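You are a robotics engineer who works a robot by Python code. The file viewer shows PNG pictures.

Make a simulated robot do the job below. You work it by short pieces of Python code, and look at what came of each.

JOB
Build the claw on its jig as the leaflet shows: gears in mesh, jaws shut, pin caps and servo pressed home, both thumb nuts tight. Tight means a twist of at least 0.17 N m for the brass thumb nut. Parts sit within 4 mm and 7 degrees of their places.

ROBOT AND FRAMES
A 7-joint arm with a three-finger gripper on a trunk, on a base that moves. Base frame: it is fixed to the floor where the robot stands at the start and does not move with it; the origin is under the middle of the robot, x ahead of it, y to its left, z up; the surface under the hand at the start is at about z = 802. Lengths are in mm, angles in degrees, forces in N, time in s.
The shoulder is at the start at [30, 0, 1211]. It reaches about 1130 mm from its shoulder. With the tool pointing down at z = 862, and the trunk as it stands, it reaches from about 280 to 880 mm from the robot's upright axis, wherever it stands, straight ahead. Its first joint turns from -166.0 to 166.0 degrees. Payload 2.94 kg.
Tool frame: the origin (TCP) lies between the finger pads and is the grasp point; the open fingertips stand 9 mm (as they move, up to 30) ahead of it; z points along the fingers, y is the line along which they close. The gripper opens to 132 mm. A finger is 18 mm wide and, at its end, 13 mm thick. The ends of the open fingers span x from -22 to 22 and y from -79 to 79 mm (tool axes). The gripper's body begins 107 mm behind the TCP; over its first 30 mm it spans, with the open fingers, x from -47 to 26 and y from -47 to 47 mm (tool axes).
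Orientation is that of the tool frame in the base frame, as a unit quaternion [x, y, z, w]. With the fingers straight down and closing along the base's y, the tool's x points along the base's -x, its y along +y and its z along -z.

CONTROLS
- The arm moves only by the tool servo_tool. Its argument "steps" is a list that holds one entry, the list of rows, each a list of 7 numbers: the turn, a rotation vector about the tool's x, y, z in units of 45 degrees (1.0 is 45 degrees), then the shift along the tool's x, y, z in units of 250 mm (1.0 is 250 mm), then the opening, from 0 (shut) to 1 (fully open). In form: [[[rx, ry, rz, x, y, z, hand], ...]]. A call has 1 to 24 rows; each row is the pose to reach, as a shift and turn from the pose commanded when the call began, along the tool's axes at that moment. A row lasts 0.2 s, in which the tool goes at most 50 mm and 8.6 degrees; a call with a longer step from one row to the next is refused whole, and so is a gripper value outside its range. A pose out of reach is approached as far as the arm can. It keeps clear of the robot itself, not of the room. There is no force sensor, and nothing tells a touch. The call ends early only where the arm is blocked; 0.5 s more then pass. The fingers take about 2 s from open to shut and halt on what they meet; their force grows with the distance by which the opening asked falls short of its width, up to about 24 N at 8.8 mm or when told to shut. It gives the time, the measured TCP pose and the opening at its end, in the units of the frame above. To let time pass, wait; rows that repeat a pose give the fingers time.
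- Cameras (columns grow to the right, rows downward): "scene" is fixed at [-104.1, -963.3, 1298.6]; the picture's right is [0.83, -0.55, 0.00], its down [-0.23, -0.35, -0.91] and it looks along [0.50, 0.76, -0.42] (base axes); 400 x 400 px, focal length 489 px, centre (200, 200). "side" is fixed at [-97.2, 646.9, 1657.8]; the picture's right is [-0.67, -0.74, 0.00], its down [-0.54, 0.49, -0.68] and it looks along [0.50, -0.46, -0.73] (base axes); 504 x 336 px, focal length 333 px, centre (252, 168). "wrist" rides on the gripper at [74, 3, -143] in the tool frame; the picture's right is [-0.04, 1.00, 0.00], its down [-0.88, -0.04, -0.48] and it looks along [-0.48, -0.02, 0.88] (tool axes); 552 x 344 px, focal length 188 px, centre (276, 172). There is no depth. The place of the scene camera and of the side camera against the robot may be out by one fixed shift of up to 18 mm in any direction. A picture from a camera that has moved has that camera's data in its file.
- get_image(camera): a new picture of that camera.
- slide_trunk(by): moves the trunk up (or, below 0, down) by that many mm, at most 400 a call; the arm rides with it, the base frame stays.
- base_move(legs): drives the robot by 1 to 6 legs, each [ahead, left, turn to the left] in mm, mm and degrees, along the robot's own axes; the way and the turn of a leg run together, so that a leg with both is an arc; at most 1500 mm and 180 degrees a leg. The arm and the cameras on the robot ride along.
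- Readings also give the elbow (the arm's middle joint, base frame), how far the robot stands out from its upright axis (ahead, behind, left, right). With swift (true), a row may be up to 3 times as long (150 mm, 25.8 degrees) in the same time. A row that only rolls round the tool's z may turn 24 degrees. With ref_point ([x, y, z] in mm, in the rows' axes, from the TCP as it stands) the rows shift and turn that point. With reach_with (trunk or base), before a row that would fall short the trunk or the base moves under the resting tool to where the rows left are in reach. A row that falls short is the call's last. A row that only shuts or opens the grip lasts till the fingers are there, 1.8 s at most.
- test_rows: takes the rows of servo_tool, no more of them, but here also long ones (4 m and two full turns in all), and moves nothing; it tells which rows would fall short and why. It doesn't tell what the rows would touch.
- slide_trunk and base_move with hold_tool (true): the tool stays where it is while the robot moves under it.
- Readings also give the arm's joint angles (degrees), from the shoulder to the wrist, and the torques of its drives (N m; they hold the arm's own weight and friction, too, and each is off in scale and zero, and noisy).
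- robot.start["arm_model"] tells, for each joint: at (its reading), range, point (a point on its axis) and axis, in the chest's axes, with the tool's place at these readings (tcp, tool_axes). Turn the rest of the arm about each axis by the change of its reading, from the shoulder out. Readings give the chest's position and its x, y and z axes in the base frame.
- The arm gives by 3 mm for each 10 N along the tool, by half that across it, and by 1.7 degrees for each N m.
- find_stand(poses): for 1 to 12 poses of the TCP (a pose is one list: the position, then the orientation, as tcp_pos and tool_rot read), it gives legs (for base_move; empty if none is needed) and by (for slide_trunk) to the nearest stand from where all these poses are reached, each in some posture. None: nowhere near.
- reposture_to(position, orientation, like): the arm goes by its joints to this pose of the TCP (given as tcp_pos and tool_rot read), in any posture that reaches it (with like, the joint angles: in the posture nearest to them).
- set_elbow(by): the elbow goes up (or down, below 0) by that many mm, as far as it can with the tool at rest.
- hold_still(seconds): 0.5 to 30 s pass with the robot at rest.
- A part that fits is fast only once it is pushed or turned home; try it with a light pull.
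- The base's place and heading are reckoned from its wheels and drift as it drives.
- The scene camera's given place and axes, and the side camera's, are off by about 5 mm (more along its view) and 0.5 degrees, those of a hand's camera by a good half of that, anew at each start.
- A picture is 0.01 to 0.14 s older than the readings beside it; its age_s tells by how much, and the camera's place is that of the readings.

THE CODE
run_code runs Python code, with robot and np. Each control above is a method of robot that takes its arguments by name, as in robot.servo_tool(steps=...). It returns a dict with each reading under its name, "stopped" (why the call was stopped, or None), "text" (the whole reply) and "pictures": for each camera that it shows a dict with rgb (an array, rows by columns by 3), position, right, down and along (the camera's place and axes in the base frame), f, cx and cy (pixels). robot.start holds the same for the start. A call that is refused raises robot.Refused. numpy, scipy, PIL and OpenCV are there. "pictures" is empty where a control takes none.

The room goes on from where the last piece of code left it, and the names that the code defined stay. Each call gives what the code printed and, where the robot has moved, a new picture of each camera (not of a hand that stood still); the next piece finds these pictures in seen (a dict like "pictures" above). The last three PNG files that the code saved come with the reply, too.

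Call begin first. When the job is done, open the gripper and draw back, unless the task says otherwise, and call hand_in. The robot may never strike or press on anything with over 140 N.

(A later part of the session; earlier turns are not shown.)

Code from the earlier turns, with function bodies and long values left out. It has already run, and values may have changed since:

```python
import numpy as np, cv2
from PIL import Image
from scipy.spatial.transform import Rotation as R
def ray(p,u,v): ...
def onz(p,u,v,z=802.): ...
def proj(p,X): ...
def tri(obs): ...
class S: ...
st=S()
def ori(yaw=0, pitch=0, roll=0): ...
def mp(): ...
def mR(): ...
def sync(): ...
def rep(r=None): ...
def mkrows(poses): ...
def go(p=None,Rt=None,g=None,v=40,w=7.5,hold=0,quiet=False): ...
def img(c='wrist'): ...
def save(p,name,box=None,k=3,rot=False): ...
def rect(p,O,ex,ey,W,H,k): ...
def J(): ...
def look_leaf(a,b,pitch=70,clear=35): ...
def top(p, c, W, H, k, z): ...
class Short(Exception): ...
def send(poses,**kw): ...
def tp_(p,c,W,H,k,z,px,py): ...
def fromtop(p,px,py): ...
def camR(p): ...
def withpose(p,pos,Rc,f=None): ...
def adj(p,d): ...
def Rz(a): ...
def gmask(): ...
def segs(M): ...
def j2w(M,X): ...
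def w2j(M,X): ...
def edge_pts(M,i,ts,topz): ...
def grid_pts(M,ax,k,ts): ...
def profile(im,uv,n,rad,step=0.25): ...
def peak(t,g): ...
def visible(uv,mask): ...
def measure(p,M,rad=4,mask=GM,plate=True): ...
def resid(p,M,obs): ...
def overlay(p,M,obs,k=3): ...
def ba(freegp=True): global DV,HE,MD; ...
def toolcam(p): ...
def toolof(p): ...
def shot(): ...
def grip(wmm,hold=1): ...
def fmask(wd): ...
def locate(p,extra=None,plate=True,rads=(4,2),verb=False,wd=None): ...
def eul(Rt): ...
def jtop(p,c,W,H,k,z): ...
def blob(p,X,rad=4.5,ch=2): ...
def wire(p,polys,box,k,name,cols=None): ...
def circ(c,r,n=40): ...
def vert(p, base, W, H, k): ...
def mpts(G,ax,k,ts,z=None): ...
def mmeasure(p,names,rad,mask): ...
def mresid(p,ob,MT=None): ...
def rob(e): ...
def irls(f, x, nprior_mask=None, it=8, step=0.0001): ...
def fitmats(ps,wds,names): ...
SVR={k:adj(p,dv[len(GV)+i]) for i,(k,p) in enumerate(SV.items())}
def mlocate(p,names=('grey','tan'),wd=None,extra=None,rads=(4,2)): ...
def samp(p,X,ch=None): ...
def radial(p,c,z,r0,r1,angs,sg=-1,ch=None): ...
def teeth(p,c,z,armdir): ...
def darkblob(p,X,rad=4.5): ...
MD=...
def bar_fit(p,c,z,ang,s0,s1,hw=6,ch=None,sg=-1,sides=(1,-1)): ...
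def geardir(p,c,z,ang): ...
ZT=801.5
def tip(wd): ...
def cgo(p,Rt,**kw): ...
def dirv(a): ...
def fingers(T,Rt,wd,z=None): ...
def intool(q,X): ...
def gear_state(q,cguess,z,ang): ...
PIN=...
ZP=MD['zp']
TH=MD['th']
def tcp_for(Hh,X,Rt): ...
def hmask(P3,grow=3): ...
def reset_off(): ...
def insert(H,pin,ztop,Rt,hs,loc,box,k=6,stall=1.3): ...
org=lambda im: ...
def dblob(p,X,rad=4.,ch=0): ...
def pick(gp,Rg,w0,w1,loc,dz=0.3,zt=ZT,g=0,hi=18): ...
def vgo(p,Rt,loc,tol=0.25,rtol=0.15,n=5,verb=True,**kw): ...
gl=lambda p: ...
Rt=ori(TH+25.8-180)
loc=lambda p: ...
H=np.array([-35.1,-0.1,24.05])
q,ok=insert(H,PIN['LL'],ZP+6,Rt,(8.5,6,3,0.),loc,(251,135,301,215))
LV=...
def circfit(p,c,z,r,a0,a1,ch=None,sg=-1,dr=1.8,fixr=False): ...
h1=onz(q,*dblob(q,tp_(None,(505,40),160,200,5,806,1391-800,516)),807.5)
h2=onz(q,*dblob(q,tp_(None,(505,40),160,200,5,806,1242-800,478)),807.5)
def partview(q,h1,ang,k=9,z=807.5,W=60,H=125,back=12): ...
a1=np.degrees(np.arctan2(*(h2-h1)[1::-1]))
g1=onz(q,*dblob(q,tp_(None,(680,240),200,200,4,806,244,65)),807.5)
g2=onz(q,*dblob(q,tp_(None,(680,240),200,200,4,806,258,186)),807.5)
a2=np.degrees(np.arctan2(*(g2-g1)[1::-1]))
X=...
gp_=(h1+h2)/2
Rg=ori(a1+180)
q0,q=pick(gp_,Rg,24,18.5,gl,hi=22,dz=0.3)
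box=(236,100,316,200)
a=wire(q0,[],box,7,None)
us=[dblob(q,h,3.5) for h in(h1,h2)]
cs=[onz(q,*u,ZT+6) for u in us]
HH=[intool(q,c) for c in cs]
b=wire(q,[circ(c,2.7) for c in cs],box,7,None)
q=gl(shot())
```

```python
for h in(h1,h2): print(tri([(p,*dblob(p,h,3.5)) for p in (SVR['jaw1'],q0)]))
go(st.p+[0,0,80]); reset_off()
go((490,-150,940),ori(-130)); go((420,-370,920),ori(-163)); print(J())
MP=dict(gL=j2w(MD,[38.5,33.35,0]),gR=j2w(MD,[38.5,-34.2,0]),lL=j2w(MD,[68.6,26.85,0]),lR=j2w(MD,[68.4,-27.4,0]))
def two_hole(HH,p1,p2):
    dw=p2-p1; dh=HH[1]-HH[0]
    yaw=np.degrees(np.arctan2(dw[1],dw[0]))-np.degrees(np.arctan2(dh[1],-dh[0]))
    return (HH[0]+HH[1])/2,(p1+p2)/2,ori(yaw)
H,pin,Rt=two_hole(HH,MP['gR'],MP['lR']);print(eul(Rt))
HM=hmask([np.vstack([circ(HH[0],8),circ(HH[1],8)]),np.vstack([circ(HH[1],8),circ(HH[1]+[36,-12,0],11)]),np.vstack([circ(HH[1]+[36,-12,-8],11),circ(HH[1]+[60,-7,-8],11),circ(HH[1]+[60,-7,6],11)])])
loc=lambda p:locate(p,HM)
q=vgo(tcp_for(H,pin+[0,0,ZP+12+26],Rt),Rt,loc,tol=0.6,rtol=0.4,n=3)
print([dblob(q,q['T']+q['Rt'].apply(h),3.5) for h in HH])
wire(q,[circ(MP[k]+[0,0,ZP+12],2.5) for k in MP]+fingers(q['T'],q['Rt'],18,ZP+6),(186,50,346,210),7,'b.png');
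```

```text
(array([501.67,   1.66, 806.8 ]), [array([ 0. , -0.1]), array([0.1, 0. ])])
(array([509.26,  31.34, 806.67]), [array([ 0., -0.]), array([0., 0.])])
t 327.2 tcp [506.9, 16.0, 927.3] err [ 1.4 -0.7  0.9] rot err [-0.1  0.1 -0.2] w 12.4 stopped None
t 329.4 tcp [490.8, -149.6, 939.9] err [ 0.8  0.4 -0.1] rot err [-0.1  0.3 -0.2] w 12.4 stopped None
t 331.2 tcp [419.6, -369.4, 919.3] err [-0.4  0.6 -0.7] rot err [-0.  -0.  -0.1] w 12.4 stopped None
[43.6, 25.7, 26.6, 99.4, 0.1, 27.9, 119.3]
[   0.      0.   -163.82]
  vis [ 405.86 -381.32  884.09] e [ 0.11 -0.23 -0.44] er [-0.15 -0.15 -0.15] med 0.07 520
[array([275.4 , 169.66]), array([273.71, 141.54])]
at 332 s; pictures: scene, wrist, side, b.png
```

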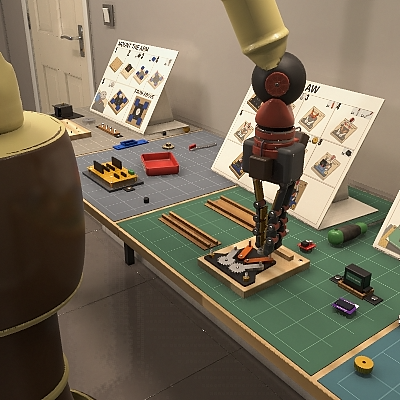

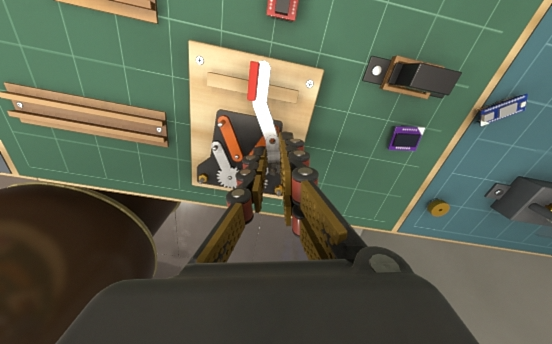

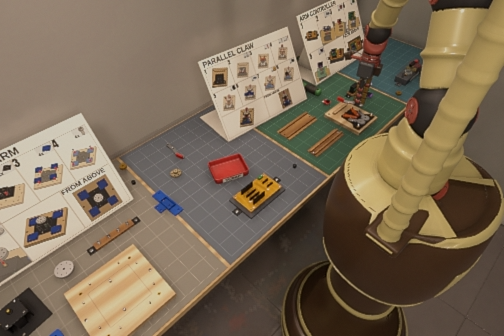

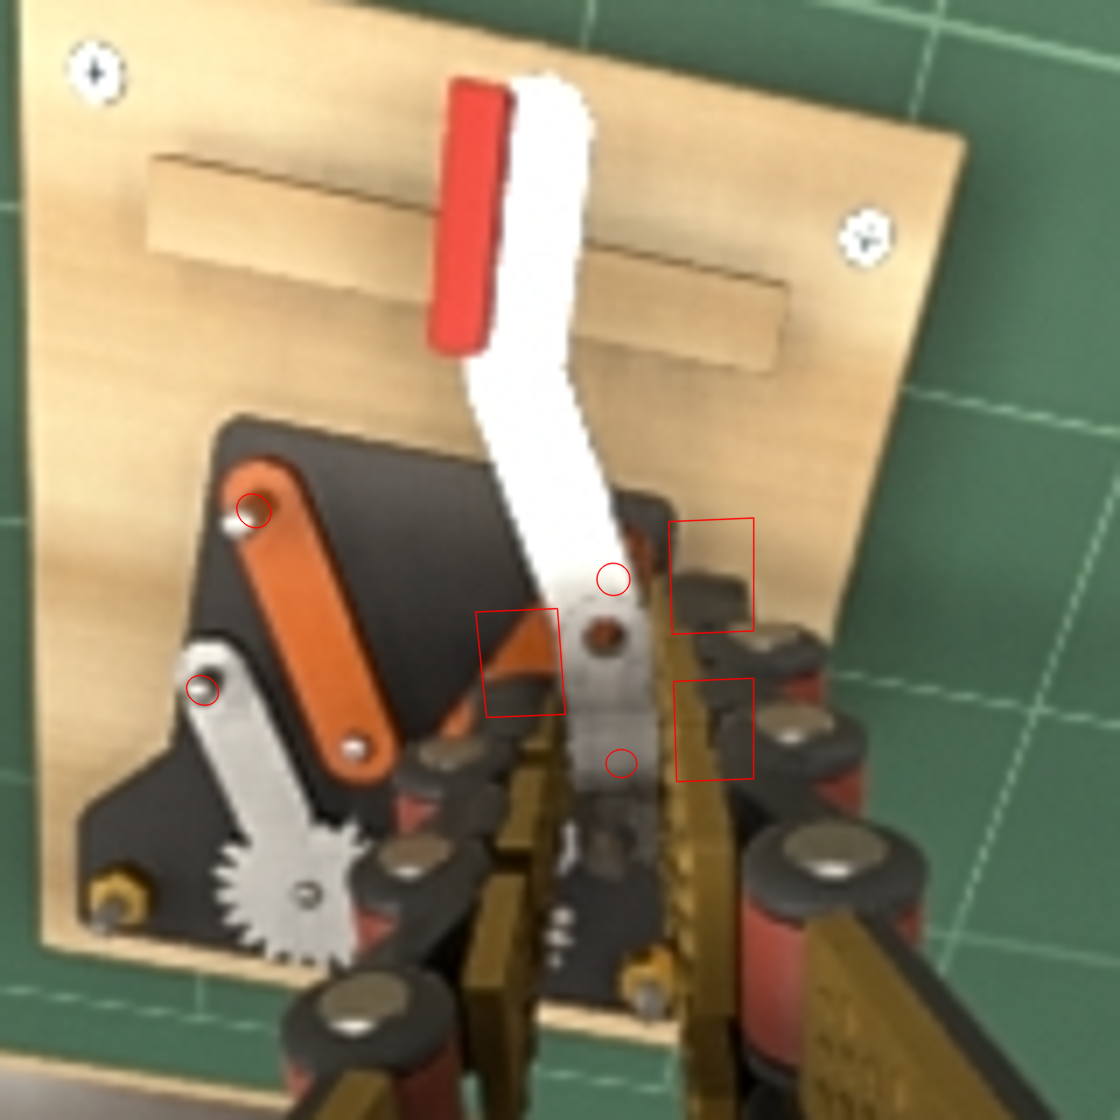

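```python
HH=[np.array([-16.05,-0.31,25.5]),np.array([14.6,-0.16,25.5])]
H,pin,Rt=two_hole(HH,MP['gR'],MP['lR'])
q=vgo(tcp_for(H,pin+[0,0,ZP+11+18],Rt),Rt,loc,tol=0.35,rtol=0.4,n=6)
q,ok=insert(H,pin,ZP+11,Rt,(14.5,11,7.5,4,0.3),loc,(246,55,296,195),k=6)
```

```text
vis [ 406.72 -381.5   874.82] e [-0.36  0.03  0.82] er [-0.22 -0.21 -0.14] med 0.07 508
  vis [ 406.35 -381.74  876.33] e [ 0.01  0.28 -0.69] er [-0.21 -0.17 -0.15] med 0.07 507
  vis [ 406.24 -381.72  876.29] e [ 0.12  0.26 -0.65] er [-0.22 -0.18 -0.14] med 0.07 508
  vis [ 406.07 -380.92  875.41] e [ 0.29 -0.55  0.23] er [-0.21 -0.2  -0.14] med 0.07 508
  vis [ 406.44 -381.63  875.76] e [-0.08  0.16 -0.12] er [-0.22 -0.17 -0.14] med 0.07 509
14.5 hole-pin [-0.02 -0.67 14.65] eul [  -0.28   -0.11 -163.69] [-28.45, -19.8, -6.21] 12.4 med 0.08
11 hole-pin [-0.36 -0.65 11.23] eul [  -0.26   -0.11 -163.68] [-28.42, -19.44, -6.42] 12.4 med 0.07
7.5 hole-pin [ 0.19 -0.35  7.71] eul [  -0.26   -0.11 -163.69] [-28.07, -19.55, -5.75] 12.4 med 0.07
4 hole-pin [ 0.08 -0.58  4.62] eul [  -0.25   -0.12 -163.69] [-28.29, -19.69, -5.25] 12.4 med 0.07
0.3 hole-pin [ 0.15 -0.04  0.75] eul [  -0.24   -0.11 -163.68] [-28.48, -19.18, -6.46] 12.4 med 0.07
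at 340 s; pictures: scene, wrist, side, a.png
```

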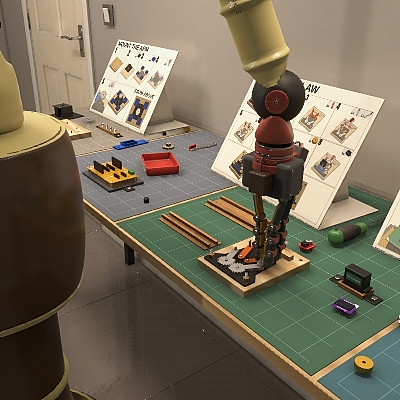

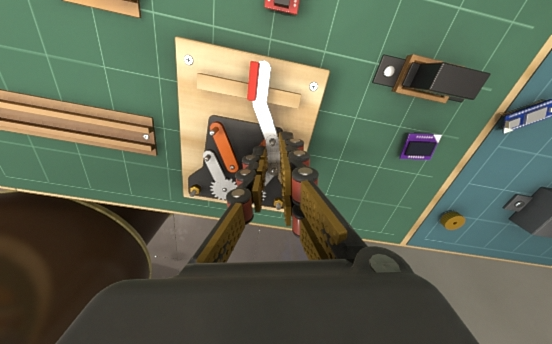

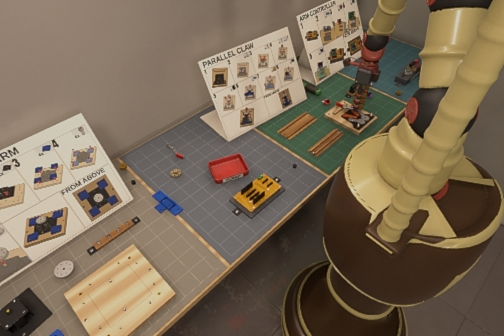

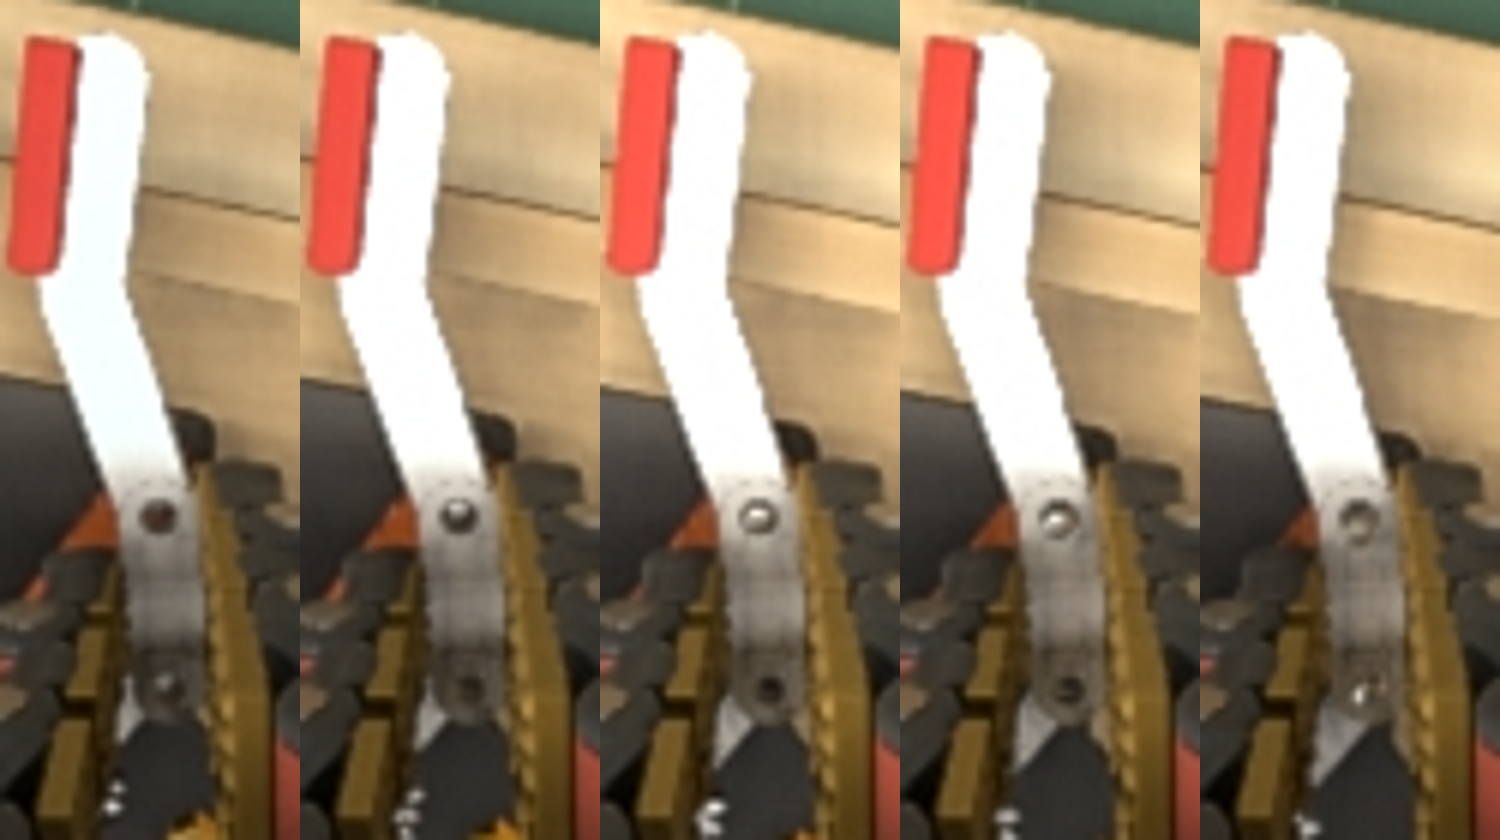

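```python
grip(18,3); go(st.p+[0,0,30],v=5); reset_off(); grip(80)
LV=[]
for pos,yaw in [((35,0),-180),((75,0),-90),((125,0),0),((110,25),0)]:
    go(j2w(MD,[*pos,888]),ori(TH+yaw),hold=1,quiet=True); LV.append(locate(shot()))
Image.fromarray(np.hstack([jtop(q,(70,0),100,150,5.5,ZP+11) for q in LV[:3]])).save('b.png')
for i in (0,2,3):
    c,r,e=circfit(LV[i],MP['gL'],ZP+6,6.0,TH+26-100,TH+26+100,ch=2,fixr=True);print('gL',i,w2j(MD,c),round(e,2))
    c,r,e=circfit(LV[i],MP['lL'],ZP+6,6.0,TH+26-100,TH+26+100,ch=org,fixr=True);print('lL',i,w2j(MD,c),round(e,2))
```

```text
t 341.6 tcp [405.7, -381.6, 857.6] err [-0.6 -0.2 -0.3] rot err [ 0.  -0.1  0.2] w 17.6 stopped None
t 343.2 tcp [405.7, -381.7, 888.0] err [-0.6 -0.3  0.1] rot err [ 0.  -0.1  0.2] w 17.6 stopped None
t 345.0 tcp [406.3, -381.6, 887.9] err [-0.  -0.2 -0. ] rot err [0.2 0.  0.2] w 80.4 stopped None
gL 0 [ 38.15  33.18 827.14] 0.13
lL 0 [ 68.71  26.62 827.14] 0.07
gL 2 [ 38.38  33.31 827.14] 0.08
lL 2 [ 68.69  27.13 827.14] 0.09
gL 3 [ 38.63  33.26 827.14] 0.08
lL 3 [ 68.97  26.76 827.14] 0.05
at 354 s; pictures: scene, wrist, side, b.png
```

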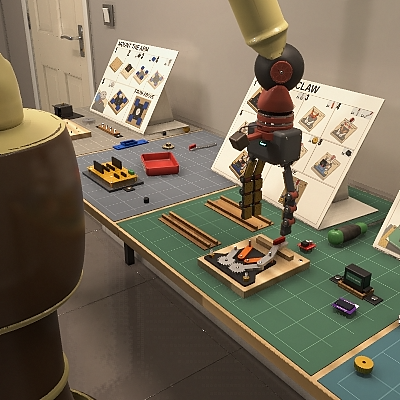

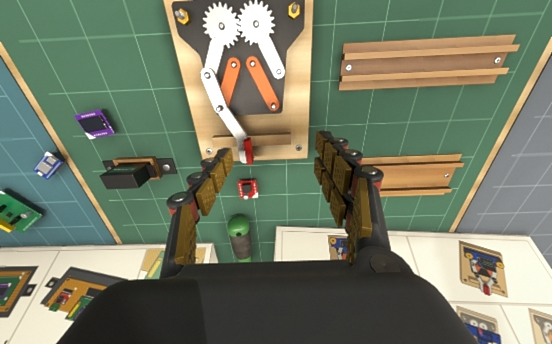

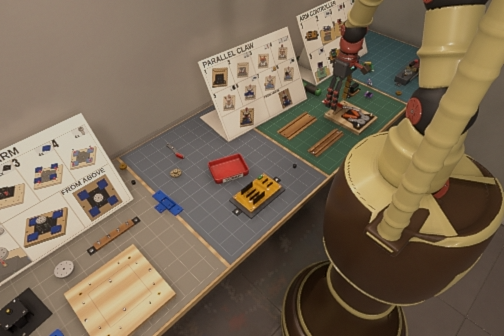

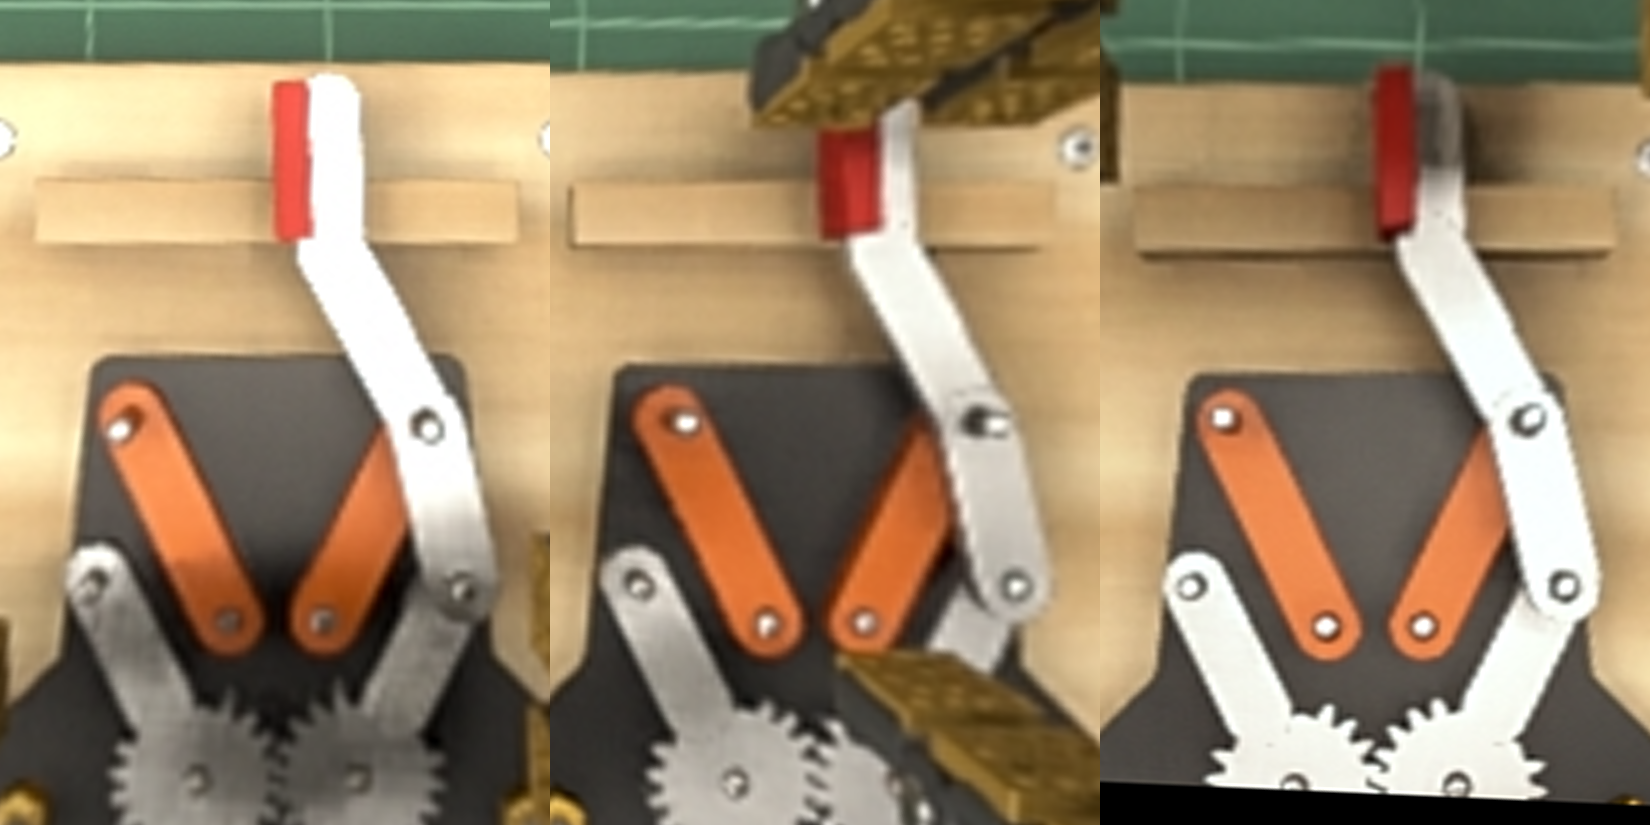

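```python
MP['gL']=j2w(MD,[38.45,33.3,0]);MP['lL']=j2w(MD,[68.7,26.85,0])
q=SVR['link2']
g1=onz(q,*dblob(q,g1),806.5);g2=onz(q,*dblob(q,g2),806.5);a2=np.degrees(np.arctan2(*(g2-g1)[1::-1]))
gp_=g1+10.5*dirv(a2);Rg=ori(a2+180);print(g1,g2,a2,gp_)
grip(24)
go((470,-250,950),ori(3)); go((520,100,960)); go((620,250,940),Rg); go((gp_[0],gp_[1],880),hold=1); print(J())
gl=lambda p:mlocate(p,['grey','tan'])
q=gl(shot());print(q['T'],q['med'],q['n'])
for h in(g1,g2): print(tri([(p,*dblob(p,h,3.5)) for p in (SVR['link2'],q)]))
wire(q,fingers(np.r_[gp_[:2],830],Rg,18,ZT+5),(206,70,346,190),8,'a.png');
```

```text
[763.68 279.17 806.5 ] [733.24 275.51 806.5 ] -173.1314255112129 [753.26 277.92 806.5 ]
t 355.1 tcp [459.6, -322.4, 888.8] err [0.5 0.3 0.8] rot err [-0.2 -0.1  0. ] w 23.5 stopped None
t 356.3 tcp [471.3, -249.1, 950.3] err [1.3 0.9 0.3] rot err [-0.1 -0.  -0. ] w 23.5 stopped None
t 359.4 tcp [519.6, 100.7, 960.4] err [-0.4  0.7  0.4] rot err [-0.1  0.1 -0. ] w 23.5 stopped None
t 360.9 tcp [619.3, 249.1, 940.1] err [-0.7 -0.9  0.1] rot err [-0.2  0.2  0. ] w 23.5 stopped None
t 362.4 tcp [751.2, 279.4, 879.1] err [-2.1  1.5 -0.9] rot err [-0.2  0.2  0. ] w 23.5 stopped None
[-21.0, 58.9, 14.2, 55.0, 0.1, 51.8, 14.2]
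[752.34 279.09 879.13] 0.052048069534027436 364
(array([763.32, 278.86, 807.32]), [array([-0.1,  0.1]), array([ 0.2, -0.1])])
(array([733.37, 275.5 , 806.18]), [array([-0.,  0.]), array([ 0., -0.])])
at 362 s; pictures: scene, wrist, side, a.png
```

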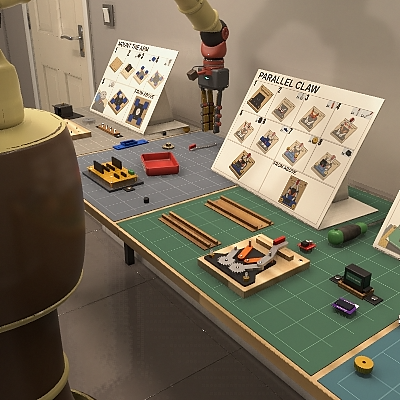

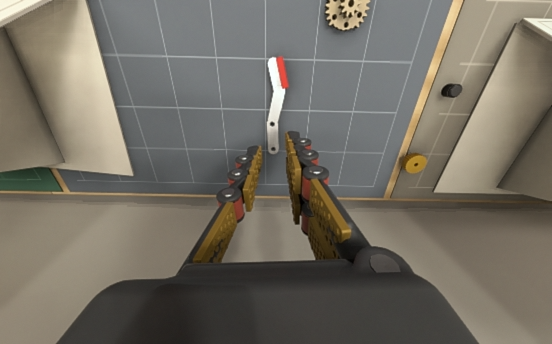

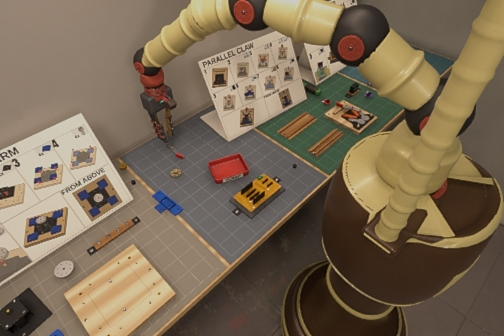

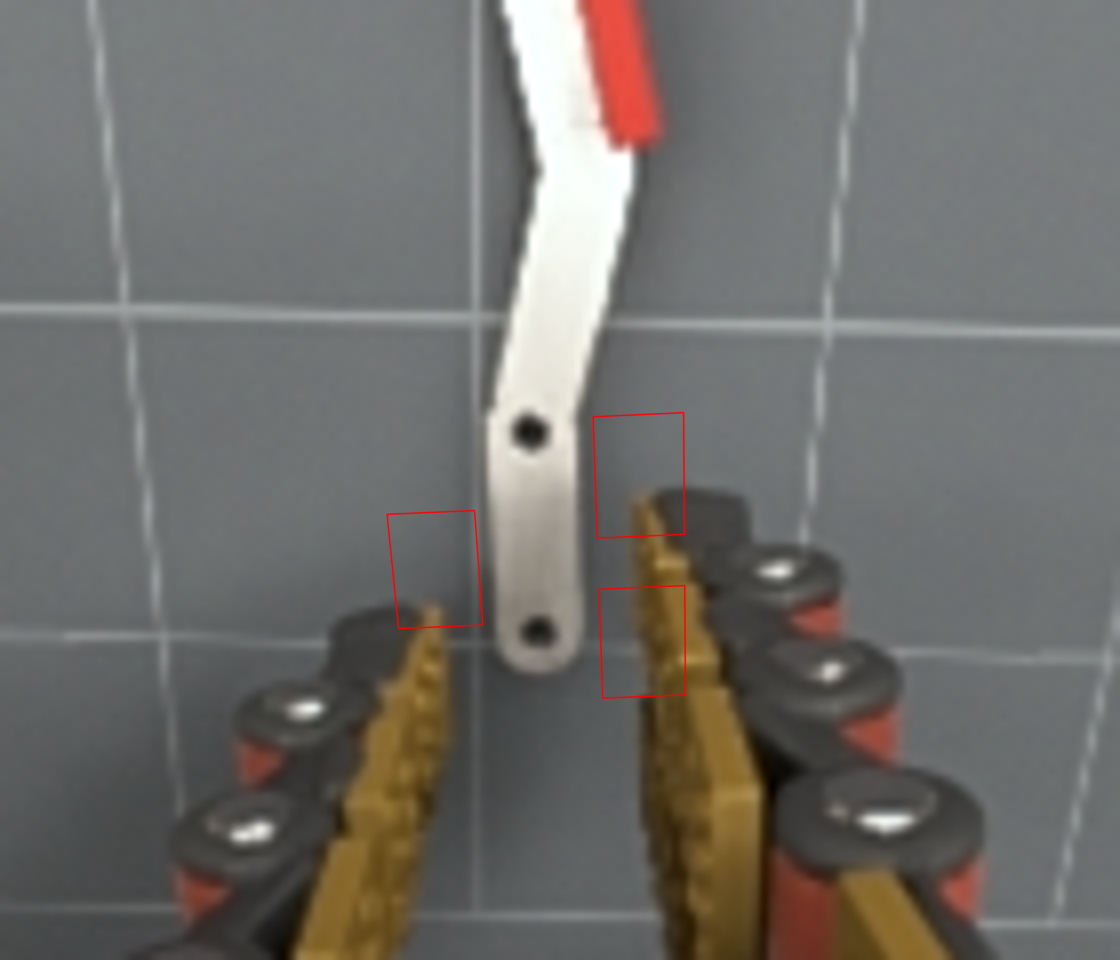

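```python
FARVIEW=q
q0,q=pick(gp_,Rg,24,18.5,gl,hi=22,dz=0.1)
box=(236,100,316,200)
a=wire(q0,[],box,7,None)
us=[dblob(q,h,3.5) for h in(g1,g2)];cs=[onz(q,*u,ZT+5) for u in us];HH=[intool(q,c) for c in cs];print(us,cs,HH,np.linalg.norm(HH[0]-HH[1]))
b=wire(q,[circ(c,2.7) for c in cs],box,7,None)
go(st.p+[0,0,15],v=10,hold=1)
q=gl(shot());print([dblob(q,q['T']+q['Rt'].apply(h),3.5) for h in HH])
Image.fromarray(np.hstack([a,b,wire(q,[],box,7,None)])).save('a.png')
```

```text
t 362.9 tcp [752.8, 279.1, 878.6] err [-0.5  1.2 -1.4] rot err [-0.2  0.2  0. ] w 23.5 stopped None
  vis [753.24 279.15 854.01] e [ 0.02 -1.23  0.09] er [ 0.12 -0.19  0.06] med 0.04 350
  vis [752.87 278.39 854.37] e [ 0.39 -0.48 -0.27] er [ 0.13 -0.21  0.05] med 0.04 353
t 366.3 tcp [753.6, 278.2, 853.3] err [ 0.3  1.3 -0.9] rot err [ 0.1  0.1 -0.1] w 18.8 stopped None
  vis [752.44 277.9  840.68] e [ 0.82  0.02 -1.09] er [-0.17 -0.11  0.04] med 0.04 350
  vis [753.15 278.03 839.58] e [ 0.11 -0.11  0.02] er [-0.18 -0.11  0.04] med 0.04 346
  vis [754.08 277.59 831.86] e [-0.82  0.32 -0.26] er [-0.16 -0.12  0.04] med 0.04 336
  vis [753.11 277.87 831.4 ] e [0.15 0.05 0.2 ] er [-0.18 -0.1   0.05] med 0.04 344
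t 370.8 tcp [752.5, 276.8, 830.7] err [-0.8 -0.4  0.1] rot err [-0.   0.2 -0.1] w 12.4 stopped None
[753.28 278.09 831.16] [0.12 0.16 6.82]
[array([273.93, 165.38]), array([272.53, 136.33])] [array([763.75, 279.13, 806.5 ]), array([733.88, 275.72, 806.5 ])] [array([-10.59,  -0.27,  24.63]), array([19.47, -0.1 , 24.71])] 30.062636229040088
t 371.7 tcp [753.0, 277.0, 845.4] err [-0.3 -0.2 -0.2] rot err [-0.   0.1 -0.1] w 12.4 stopped None
[array([274.02, 165.14]), array([272.5 , 136.19])]
at 372 s; pictures: scene, wrist, side, a.png
```

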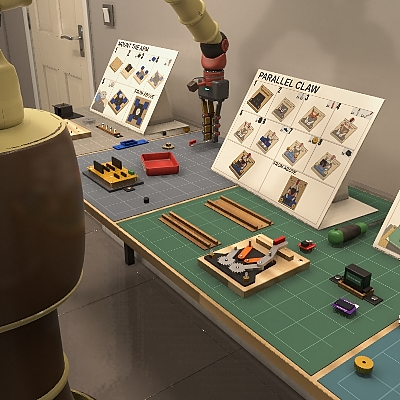

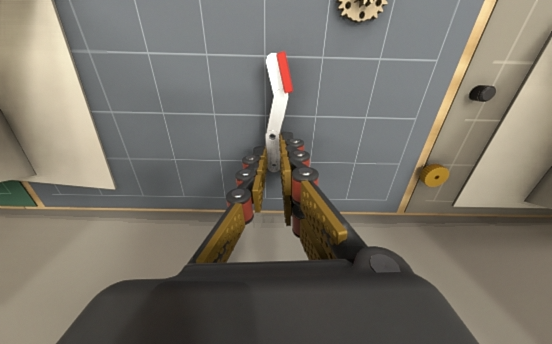

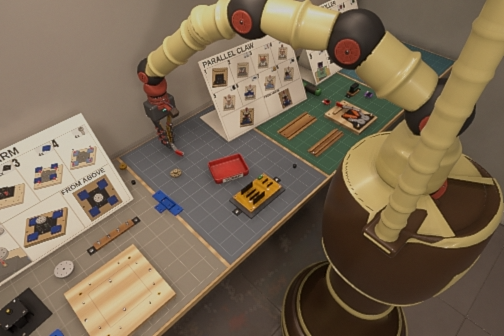

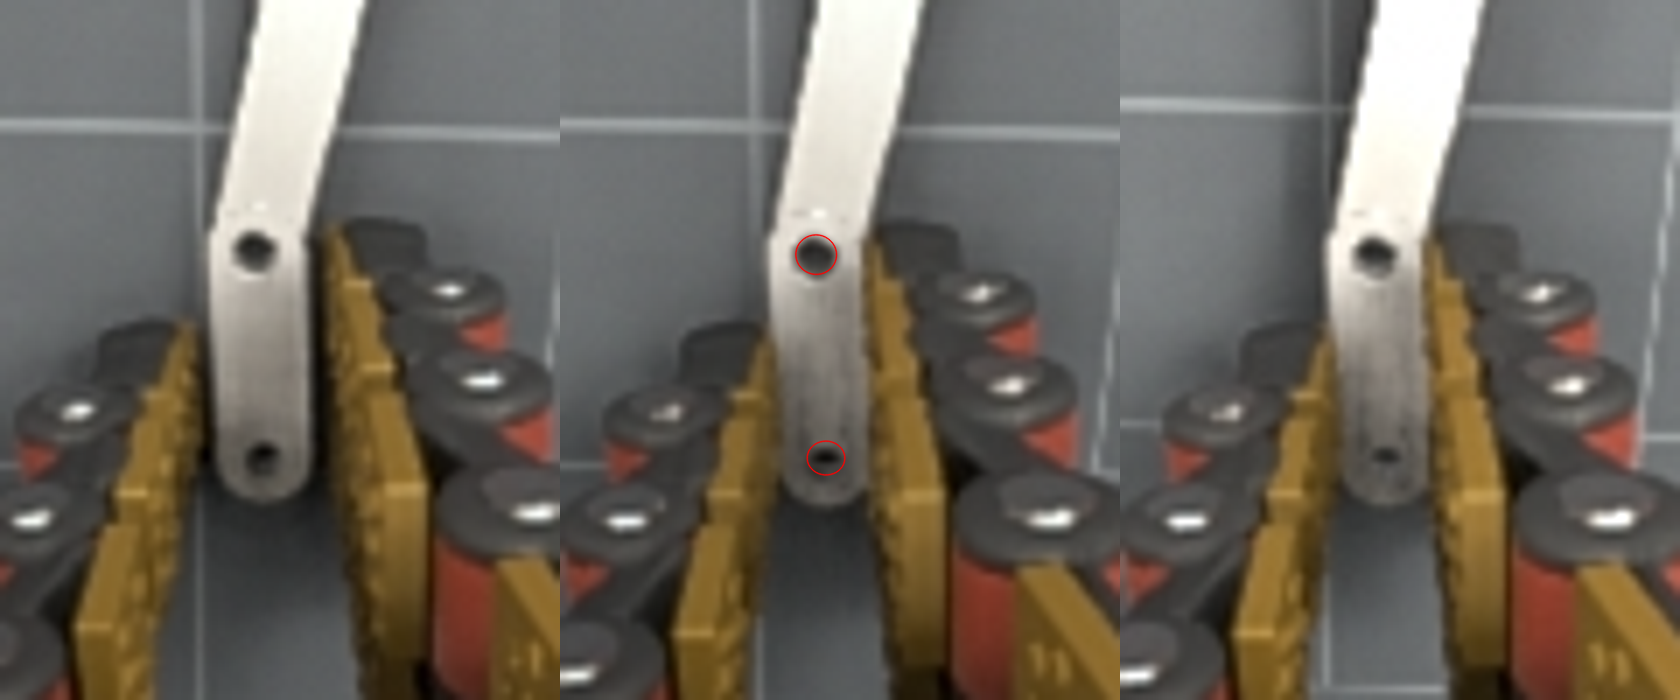

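```python
HH=[np.array([-11.0,-0.27,24.65]),np.array([19.6,-0.1,24.65])]
go(st.p+[0,0,80]); reset_off()
go((600,240,940),ori(-40)); go((500,-20,940),ori(-120)); go((420,-310,925),ori(-186)); print(J())
H,pin,Rt=two_hole(HH,MP['gL'],MP['lL']);print(eul(Rt))
Rt2=R.from_euler('z',2.3,degrees=True)*Rt
HM=hmask([np.vstack([circ(HH[0],8),circ(HH[1],8)]),np.vstack([circ(HH[1],8),circ(HH[1]+[36,12,0],11)]),np.vstack([circ(HH[1]+[36,12,-8],11),circ(HH[1]+[60,7,-8],11),circ(HH[1]+[60,7,6],11)])])
loc=lambda p:locate(p,HM)
q=vgo(tcp_for(HH[1],MP['lL']+[0,0,ZP+11+26],Rt2),Rt2,loc,tol=0.6,rtol=0.4,n=3)
q=vgo(tcp_for(HH[1],MP['lL']+[0,0,ZP+11+17.5],Rt2),Rt2,loc,tol=0.35,rtol=0.4,n=5)
wire(q,[circ(MP[k]+[0,0,ZP+12],2.5) for k in MP]+[circ(PIN['LL']+[0,0,ZP+8],2.5)]+fingers(q['T'],q['Rt'],17,ZP+8),(206,40,366,200),7,'b.png');
```

```text
t 372.6 tcp [754.4, 278.1, 926.7] err [1.1 0.9 1.1] rot err [-0.   0.2 -0.1] w 12.4 stopped None
t 374.6 tcp [600.6, 240.4, 939.6] err [ 0.6  0.4 -0.4] rot err [0.1 0.2 0. ] w 12.4 stopped None
t 377.4 tcp [499.4, -20.1, 940.4] err [-0.6 -0.1  0.4] rot err [-0.2  0.3 -0.2] w 12.4 stopped None
t 380.4 tcp [418.9, -309.9, 924.7] err [-1.1  0.1 -0.3] rot err [0.  0.2 0. ] w 12.4 stopped None
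[38.6, 18.6, 34.3, 101.0, 0.0, 26.1, 147.3]
[  0.     0.   171.36]
  vis [ 397.15 -320.71  882.77] e [ 1.09 -0.28  0.02] er [-0.12  0.05  0.14] med 0.07 495
  vis [ 398.11 -321.86  883.07] e [ 0.13  0.87 -0.28] er [-0.1   0.07  0.15] med 0.06 497
  vis [ 398.73 -321.11  883.32] e [-0.49  0.12 -0.53] er [-0.08  0.09  0.14] med 0.06 498
  vis [ 398.58 -320.48  874.44] e [-0.34 -0.51 -0.15] er [-0.09  0.11  0.15] med 0.06 496
  vis [ 398.78 -320.6   874.33] e [-0.53 -0.39 -0.04] er [-0.08  0.08  0.15] med 0.06 494
  vis [ 398.25 -321.95  874.52] e [-0.01  0.96 -0.24] er [-0.09  0.11  0.17] med 0.06 497
  vis [ 398.14 -320.76  873.68] e [ 0.1  -0.23  0.61] er [-0.1   0.08  0.14] med 0.06 492
  vis [ 398.18 -321.17  875.01] e [ 0.06  0.18 -0.72] er [-0.1   0.08  0.15] med 0.07 495
at 387 s; pictures: scene, wrist, side, b.png
```

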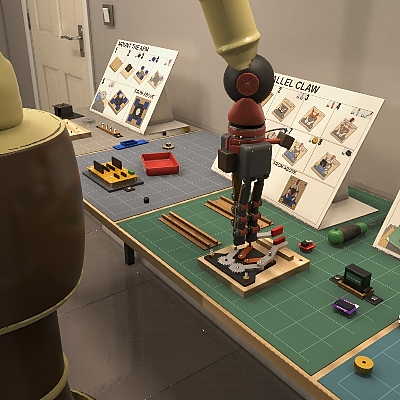

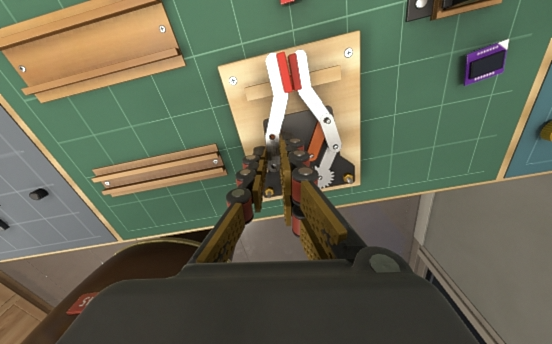

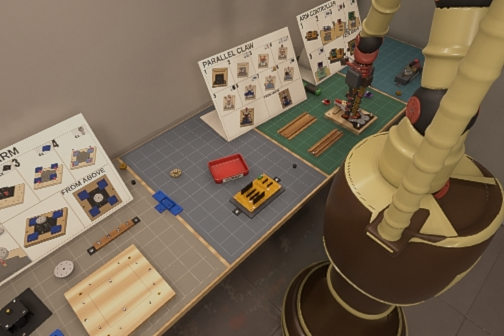

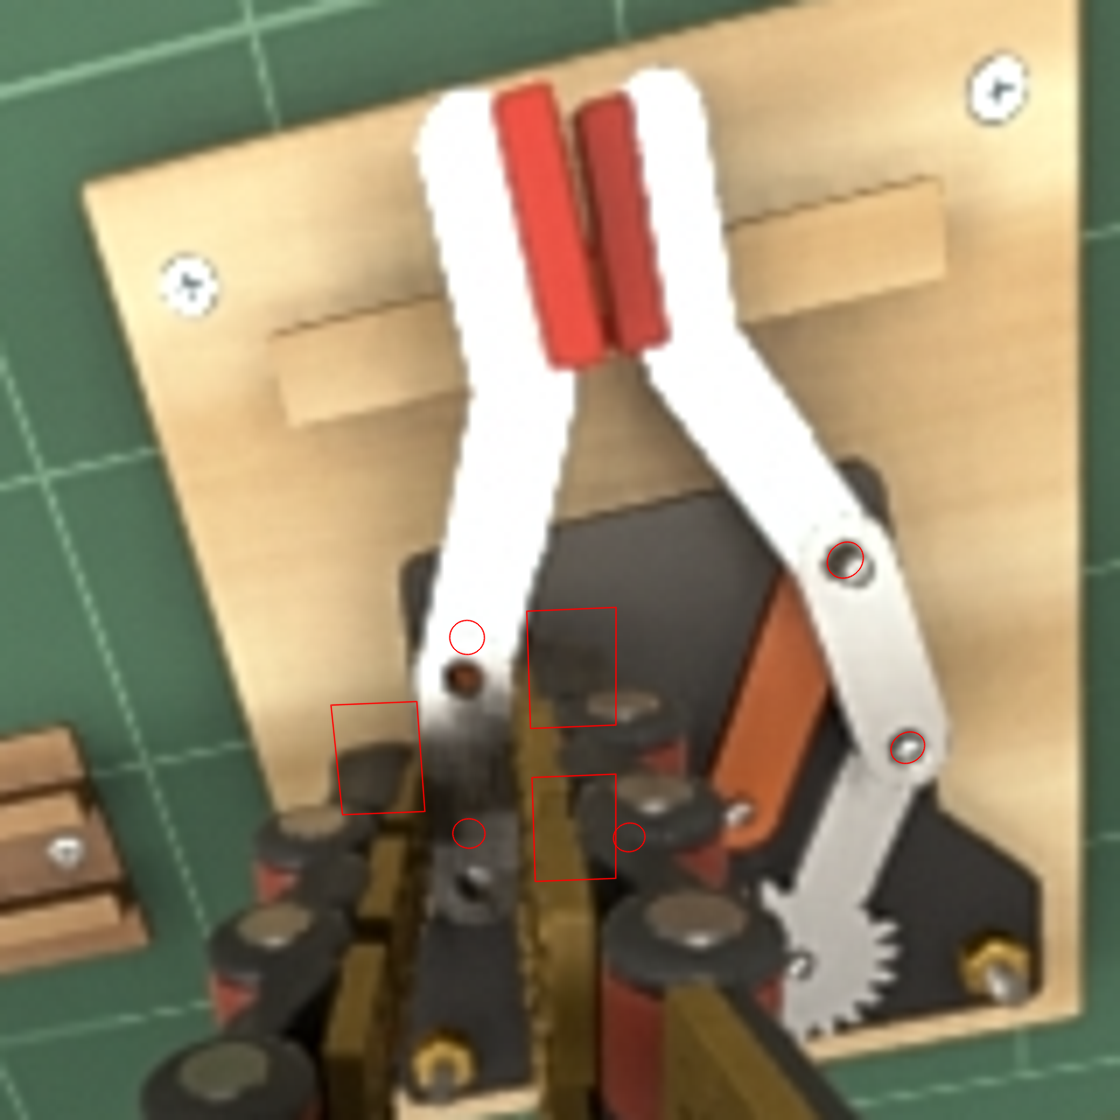

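```python
st.off[2]-=0.3
q,ok=insert(HH[1],MP['lL'],ZP+11,Rt2,(14,11),loc,(246,45,316,185),k=5)
im1=np.array(Image.open('a.png'))
if ok:
    H,pin,Rt=two_hole(HH,MP['gL'],j2w(MD,[68.55,27.25,0]))
    q=vgo(tcp_for(H,pin+[0,0,ZP+11+10.5],Rt),Rt,loc,tol=0.45,rtol=0.4,n=3)
    q,ok=insert(H,pin,ZP+11,Rt,(7.5,4,0.3),loc,(246,45,316,185),k=5)
    Image.fromarray(np.hstack([im1,np.array(Image.open('a.png'))])).save('a.png')
```

```text
14 hole-pin [ 0.08  0.47 13.51] eul [ -0.08   0.05 173.54] [-25.47, -18.65, -5.22] 12.4 med 0.07
11 hole-pin [ 0.06 -0.23 10.36] eul [ -0.1    0.09 173.51] [-25.53, -18.53, -5.73] 12.4 med 0.07
  vis [ 398.16 -320.09  866.29] e [-0.07  0.05  1.  ] er [-0.14  0.02  0.03] med 0.07 486
  vis [ 398.18 -320.46  867.49] e [-0.09  0.42 -0.2 ] er [-0.15  0.02  0.02] med 0.07 487
7.5 hole-pin [-0.44 -0.57  7.92] eul [ -0.15  -0.   172.01] [-25.36, -18.52, -4.94] 12.4 med 0.07
4 hole-pin [-0.13  0.45  3.99] eul [ -0.14   0.01 172.03] [-25.07, -18.9, -5.74] 12.4 med 0.07
0.3 hole-pin [-0.1  -0.34  1.15] eul [ -0.14  -0.   172.01] [-25.79, -19.05, -4.76] 12.4 med 0.07
at 393 s; pictures: scene, wrist, side, a.png
```

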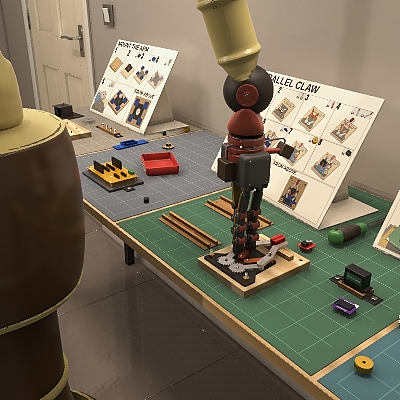

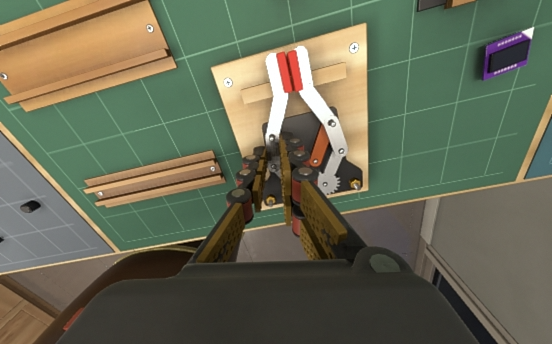

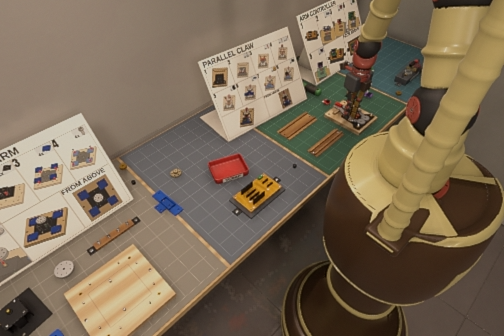

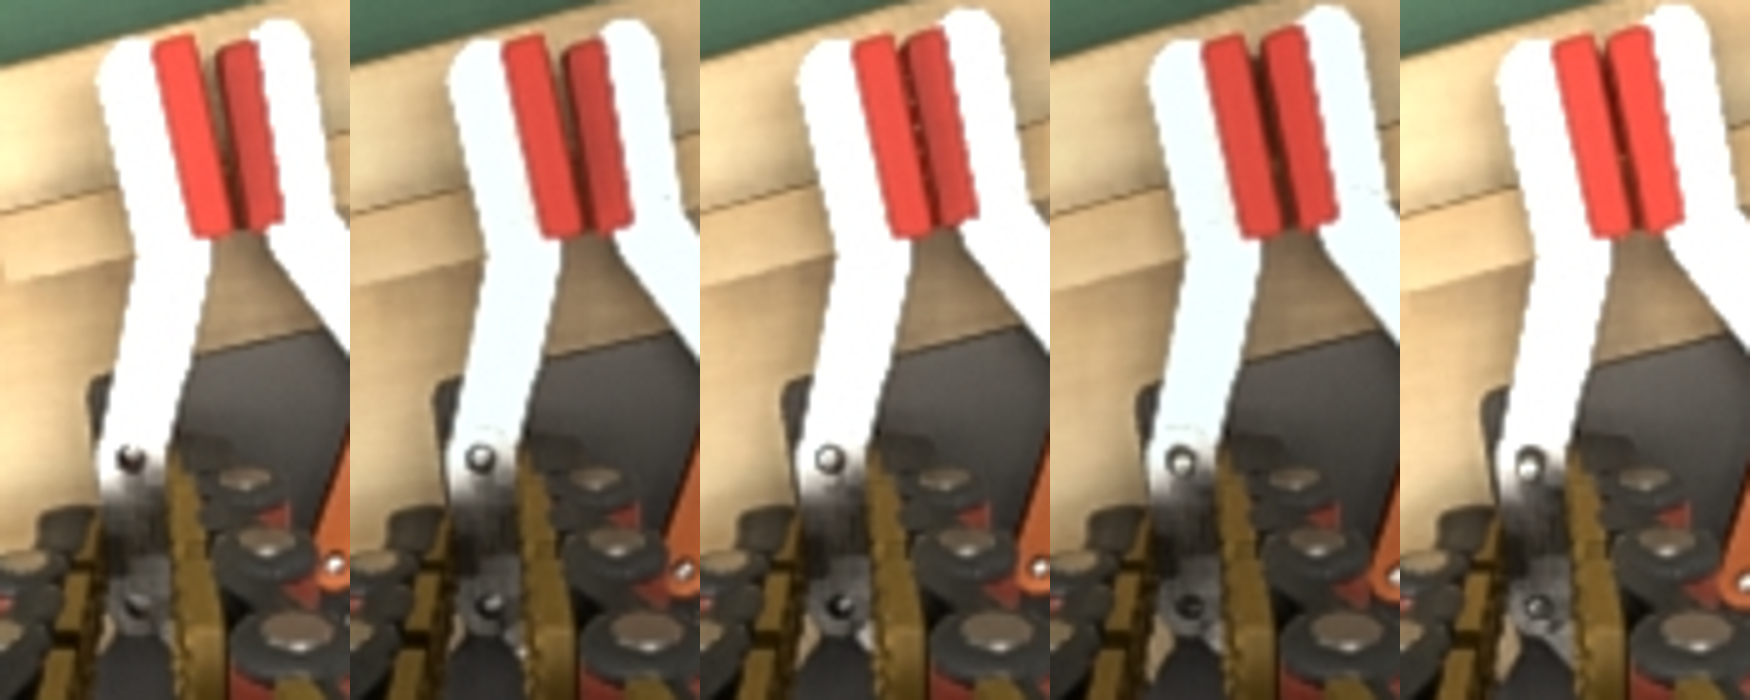

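```python
grip(16.5,3); go(st.p+[0,0,32],v=5); reset_off(); grip(48)
q=locate(shot()); a=jtop(q,(70,0),100,150,6,ZP+11)
go(j2w(MD,[100,0,900]),ori(TH-90)); go(j2w(MD,[124,0,890]),ori(TH))
loc=lambda p:locate(p)
q=vgo(j2w(MD,[124,0,880]),ori(TH),loc,tol=0.6,n=3)
b=jtop(q,(70,0),100,150,6,ZP+11)
Image.fromarray(np.hstack([a,b])).save('a.png')
wire(q,fingers(q['T'],q['Rt'],48,ZP+11),(206,70,346,190),7,'b.png');
```

```text
t 394.9 tcp [398.1, -319.6, 857.9] err [-0.4  0.2  0.8] rot err [ 0.1  0.1 -0.1] w 16.6 stopped None
t 396.7 tcp [398.0, -319.7, 888.9] err [-0.5  0.1 -0.2] rot err [ 0.1  0.1 -0.1] w 16.6 stopped None
t 397.8 tcp [398.2, -320.8, 888.1] err [-0.3 -1.  -1. ] rot err [ 0.1  0.1 -0.1] w 47.4 stopped None
t 401.1 tcp [450.2, -348.3, 900.5] err [-0.2 -0.1  0.5] rot err [-0.2 -0.   0.2] w 47.4 stopped None
t 404.2 tcp [474.6, -347.0, 889.6] err [ 0.2 -0.1 -0.4] rot err [-0.   0.1  0. ] w 47.4 stopped None
  vis [ 472.87 -346.72  880.45] e [ 1.52 -0.17 -0.45] er [-0.07 -0.14  0.13] med 0.06 402
  vis [ 475.41 -346.6   879.81] e [-1.01 -0.3   0.19] er [-0.05 -0.13  0.14] med 0.06 403
  vis [ 474.06 -347.22  879.96] e [0.34 0.32 0.04] er [-0.07 -0.12  0.14] med 0.05 401
at 406 s; pictures: scene, wrist, side, a.png, b.png
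```

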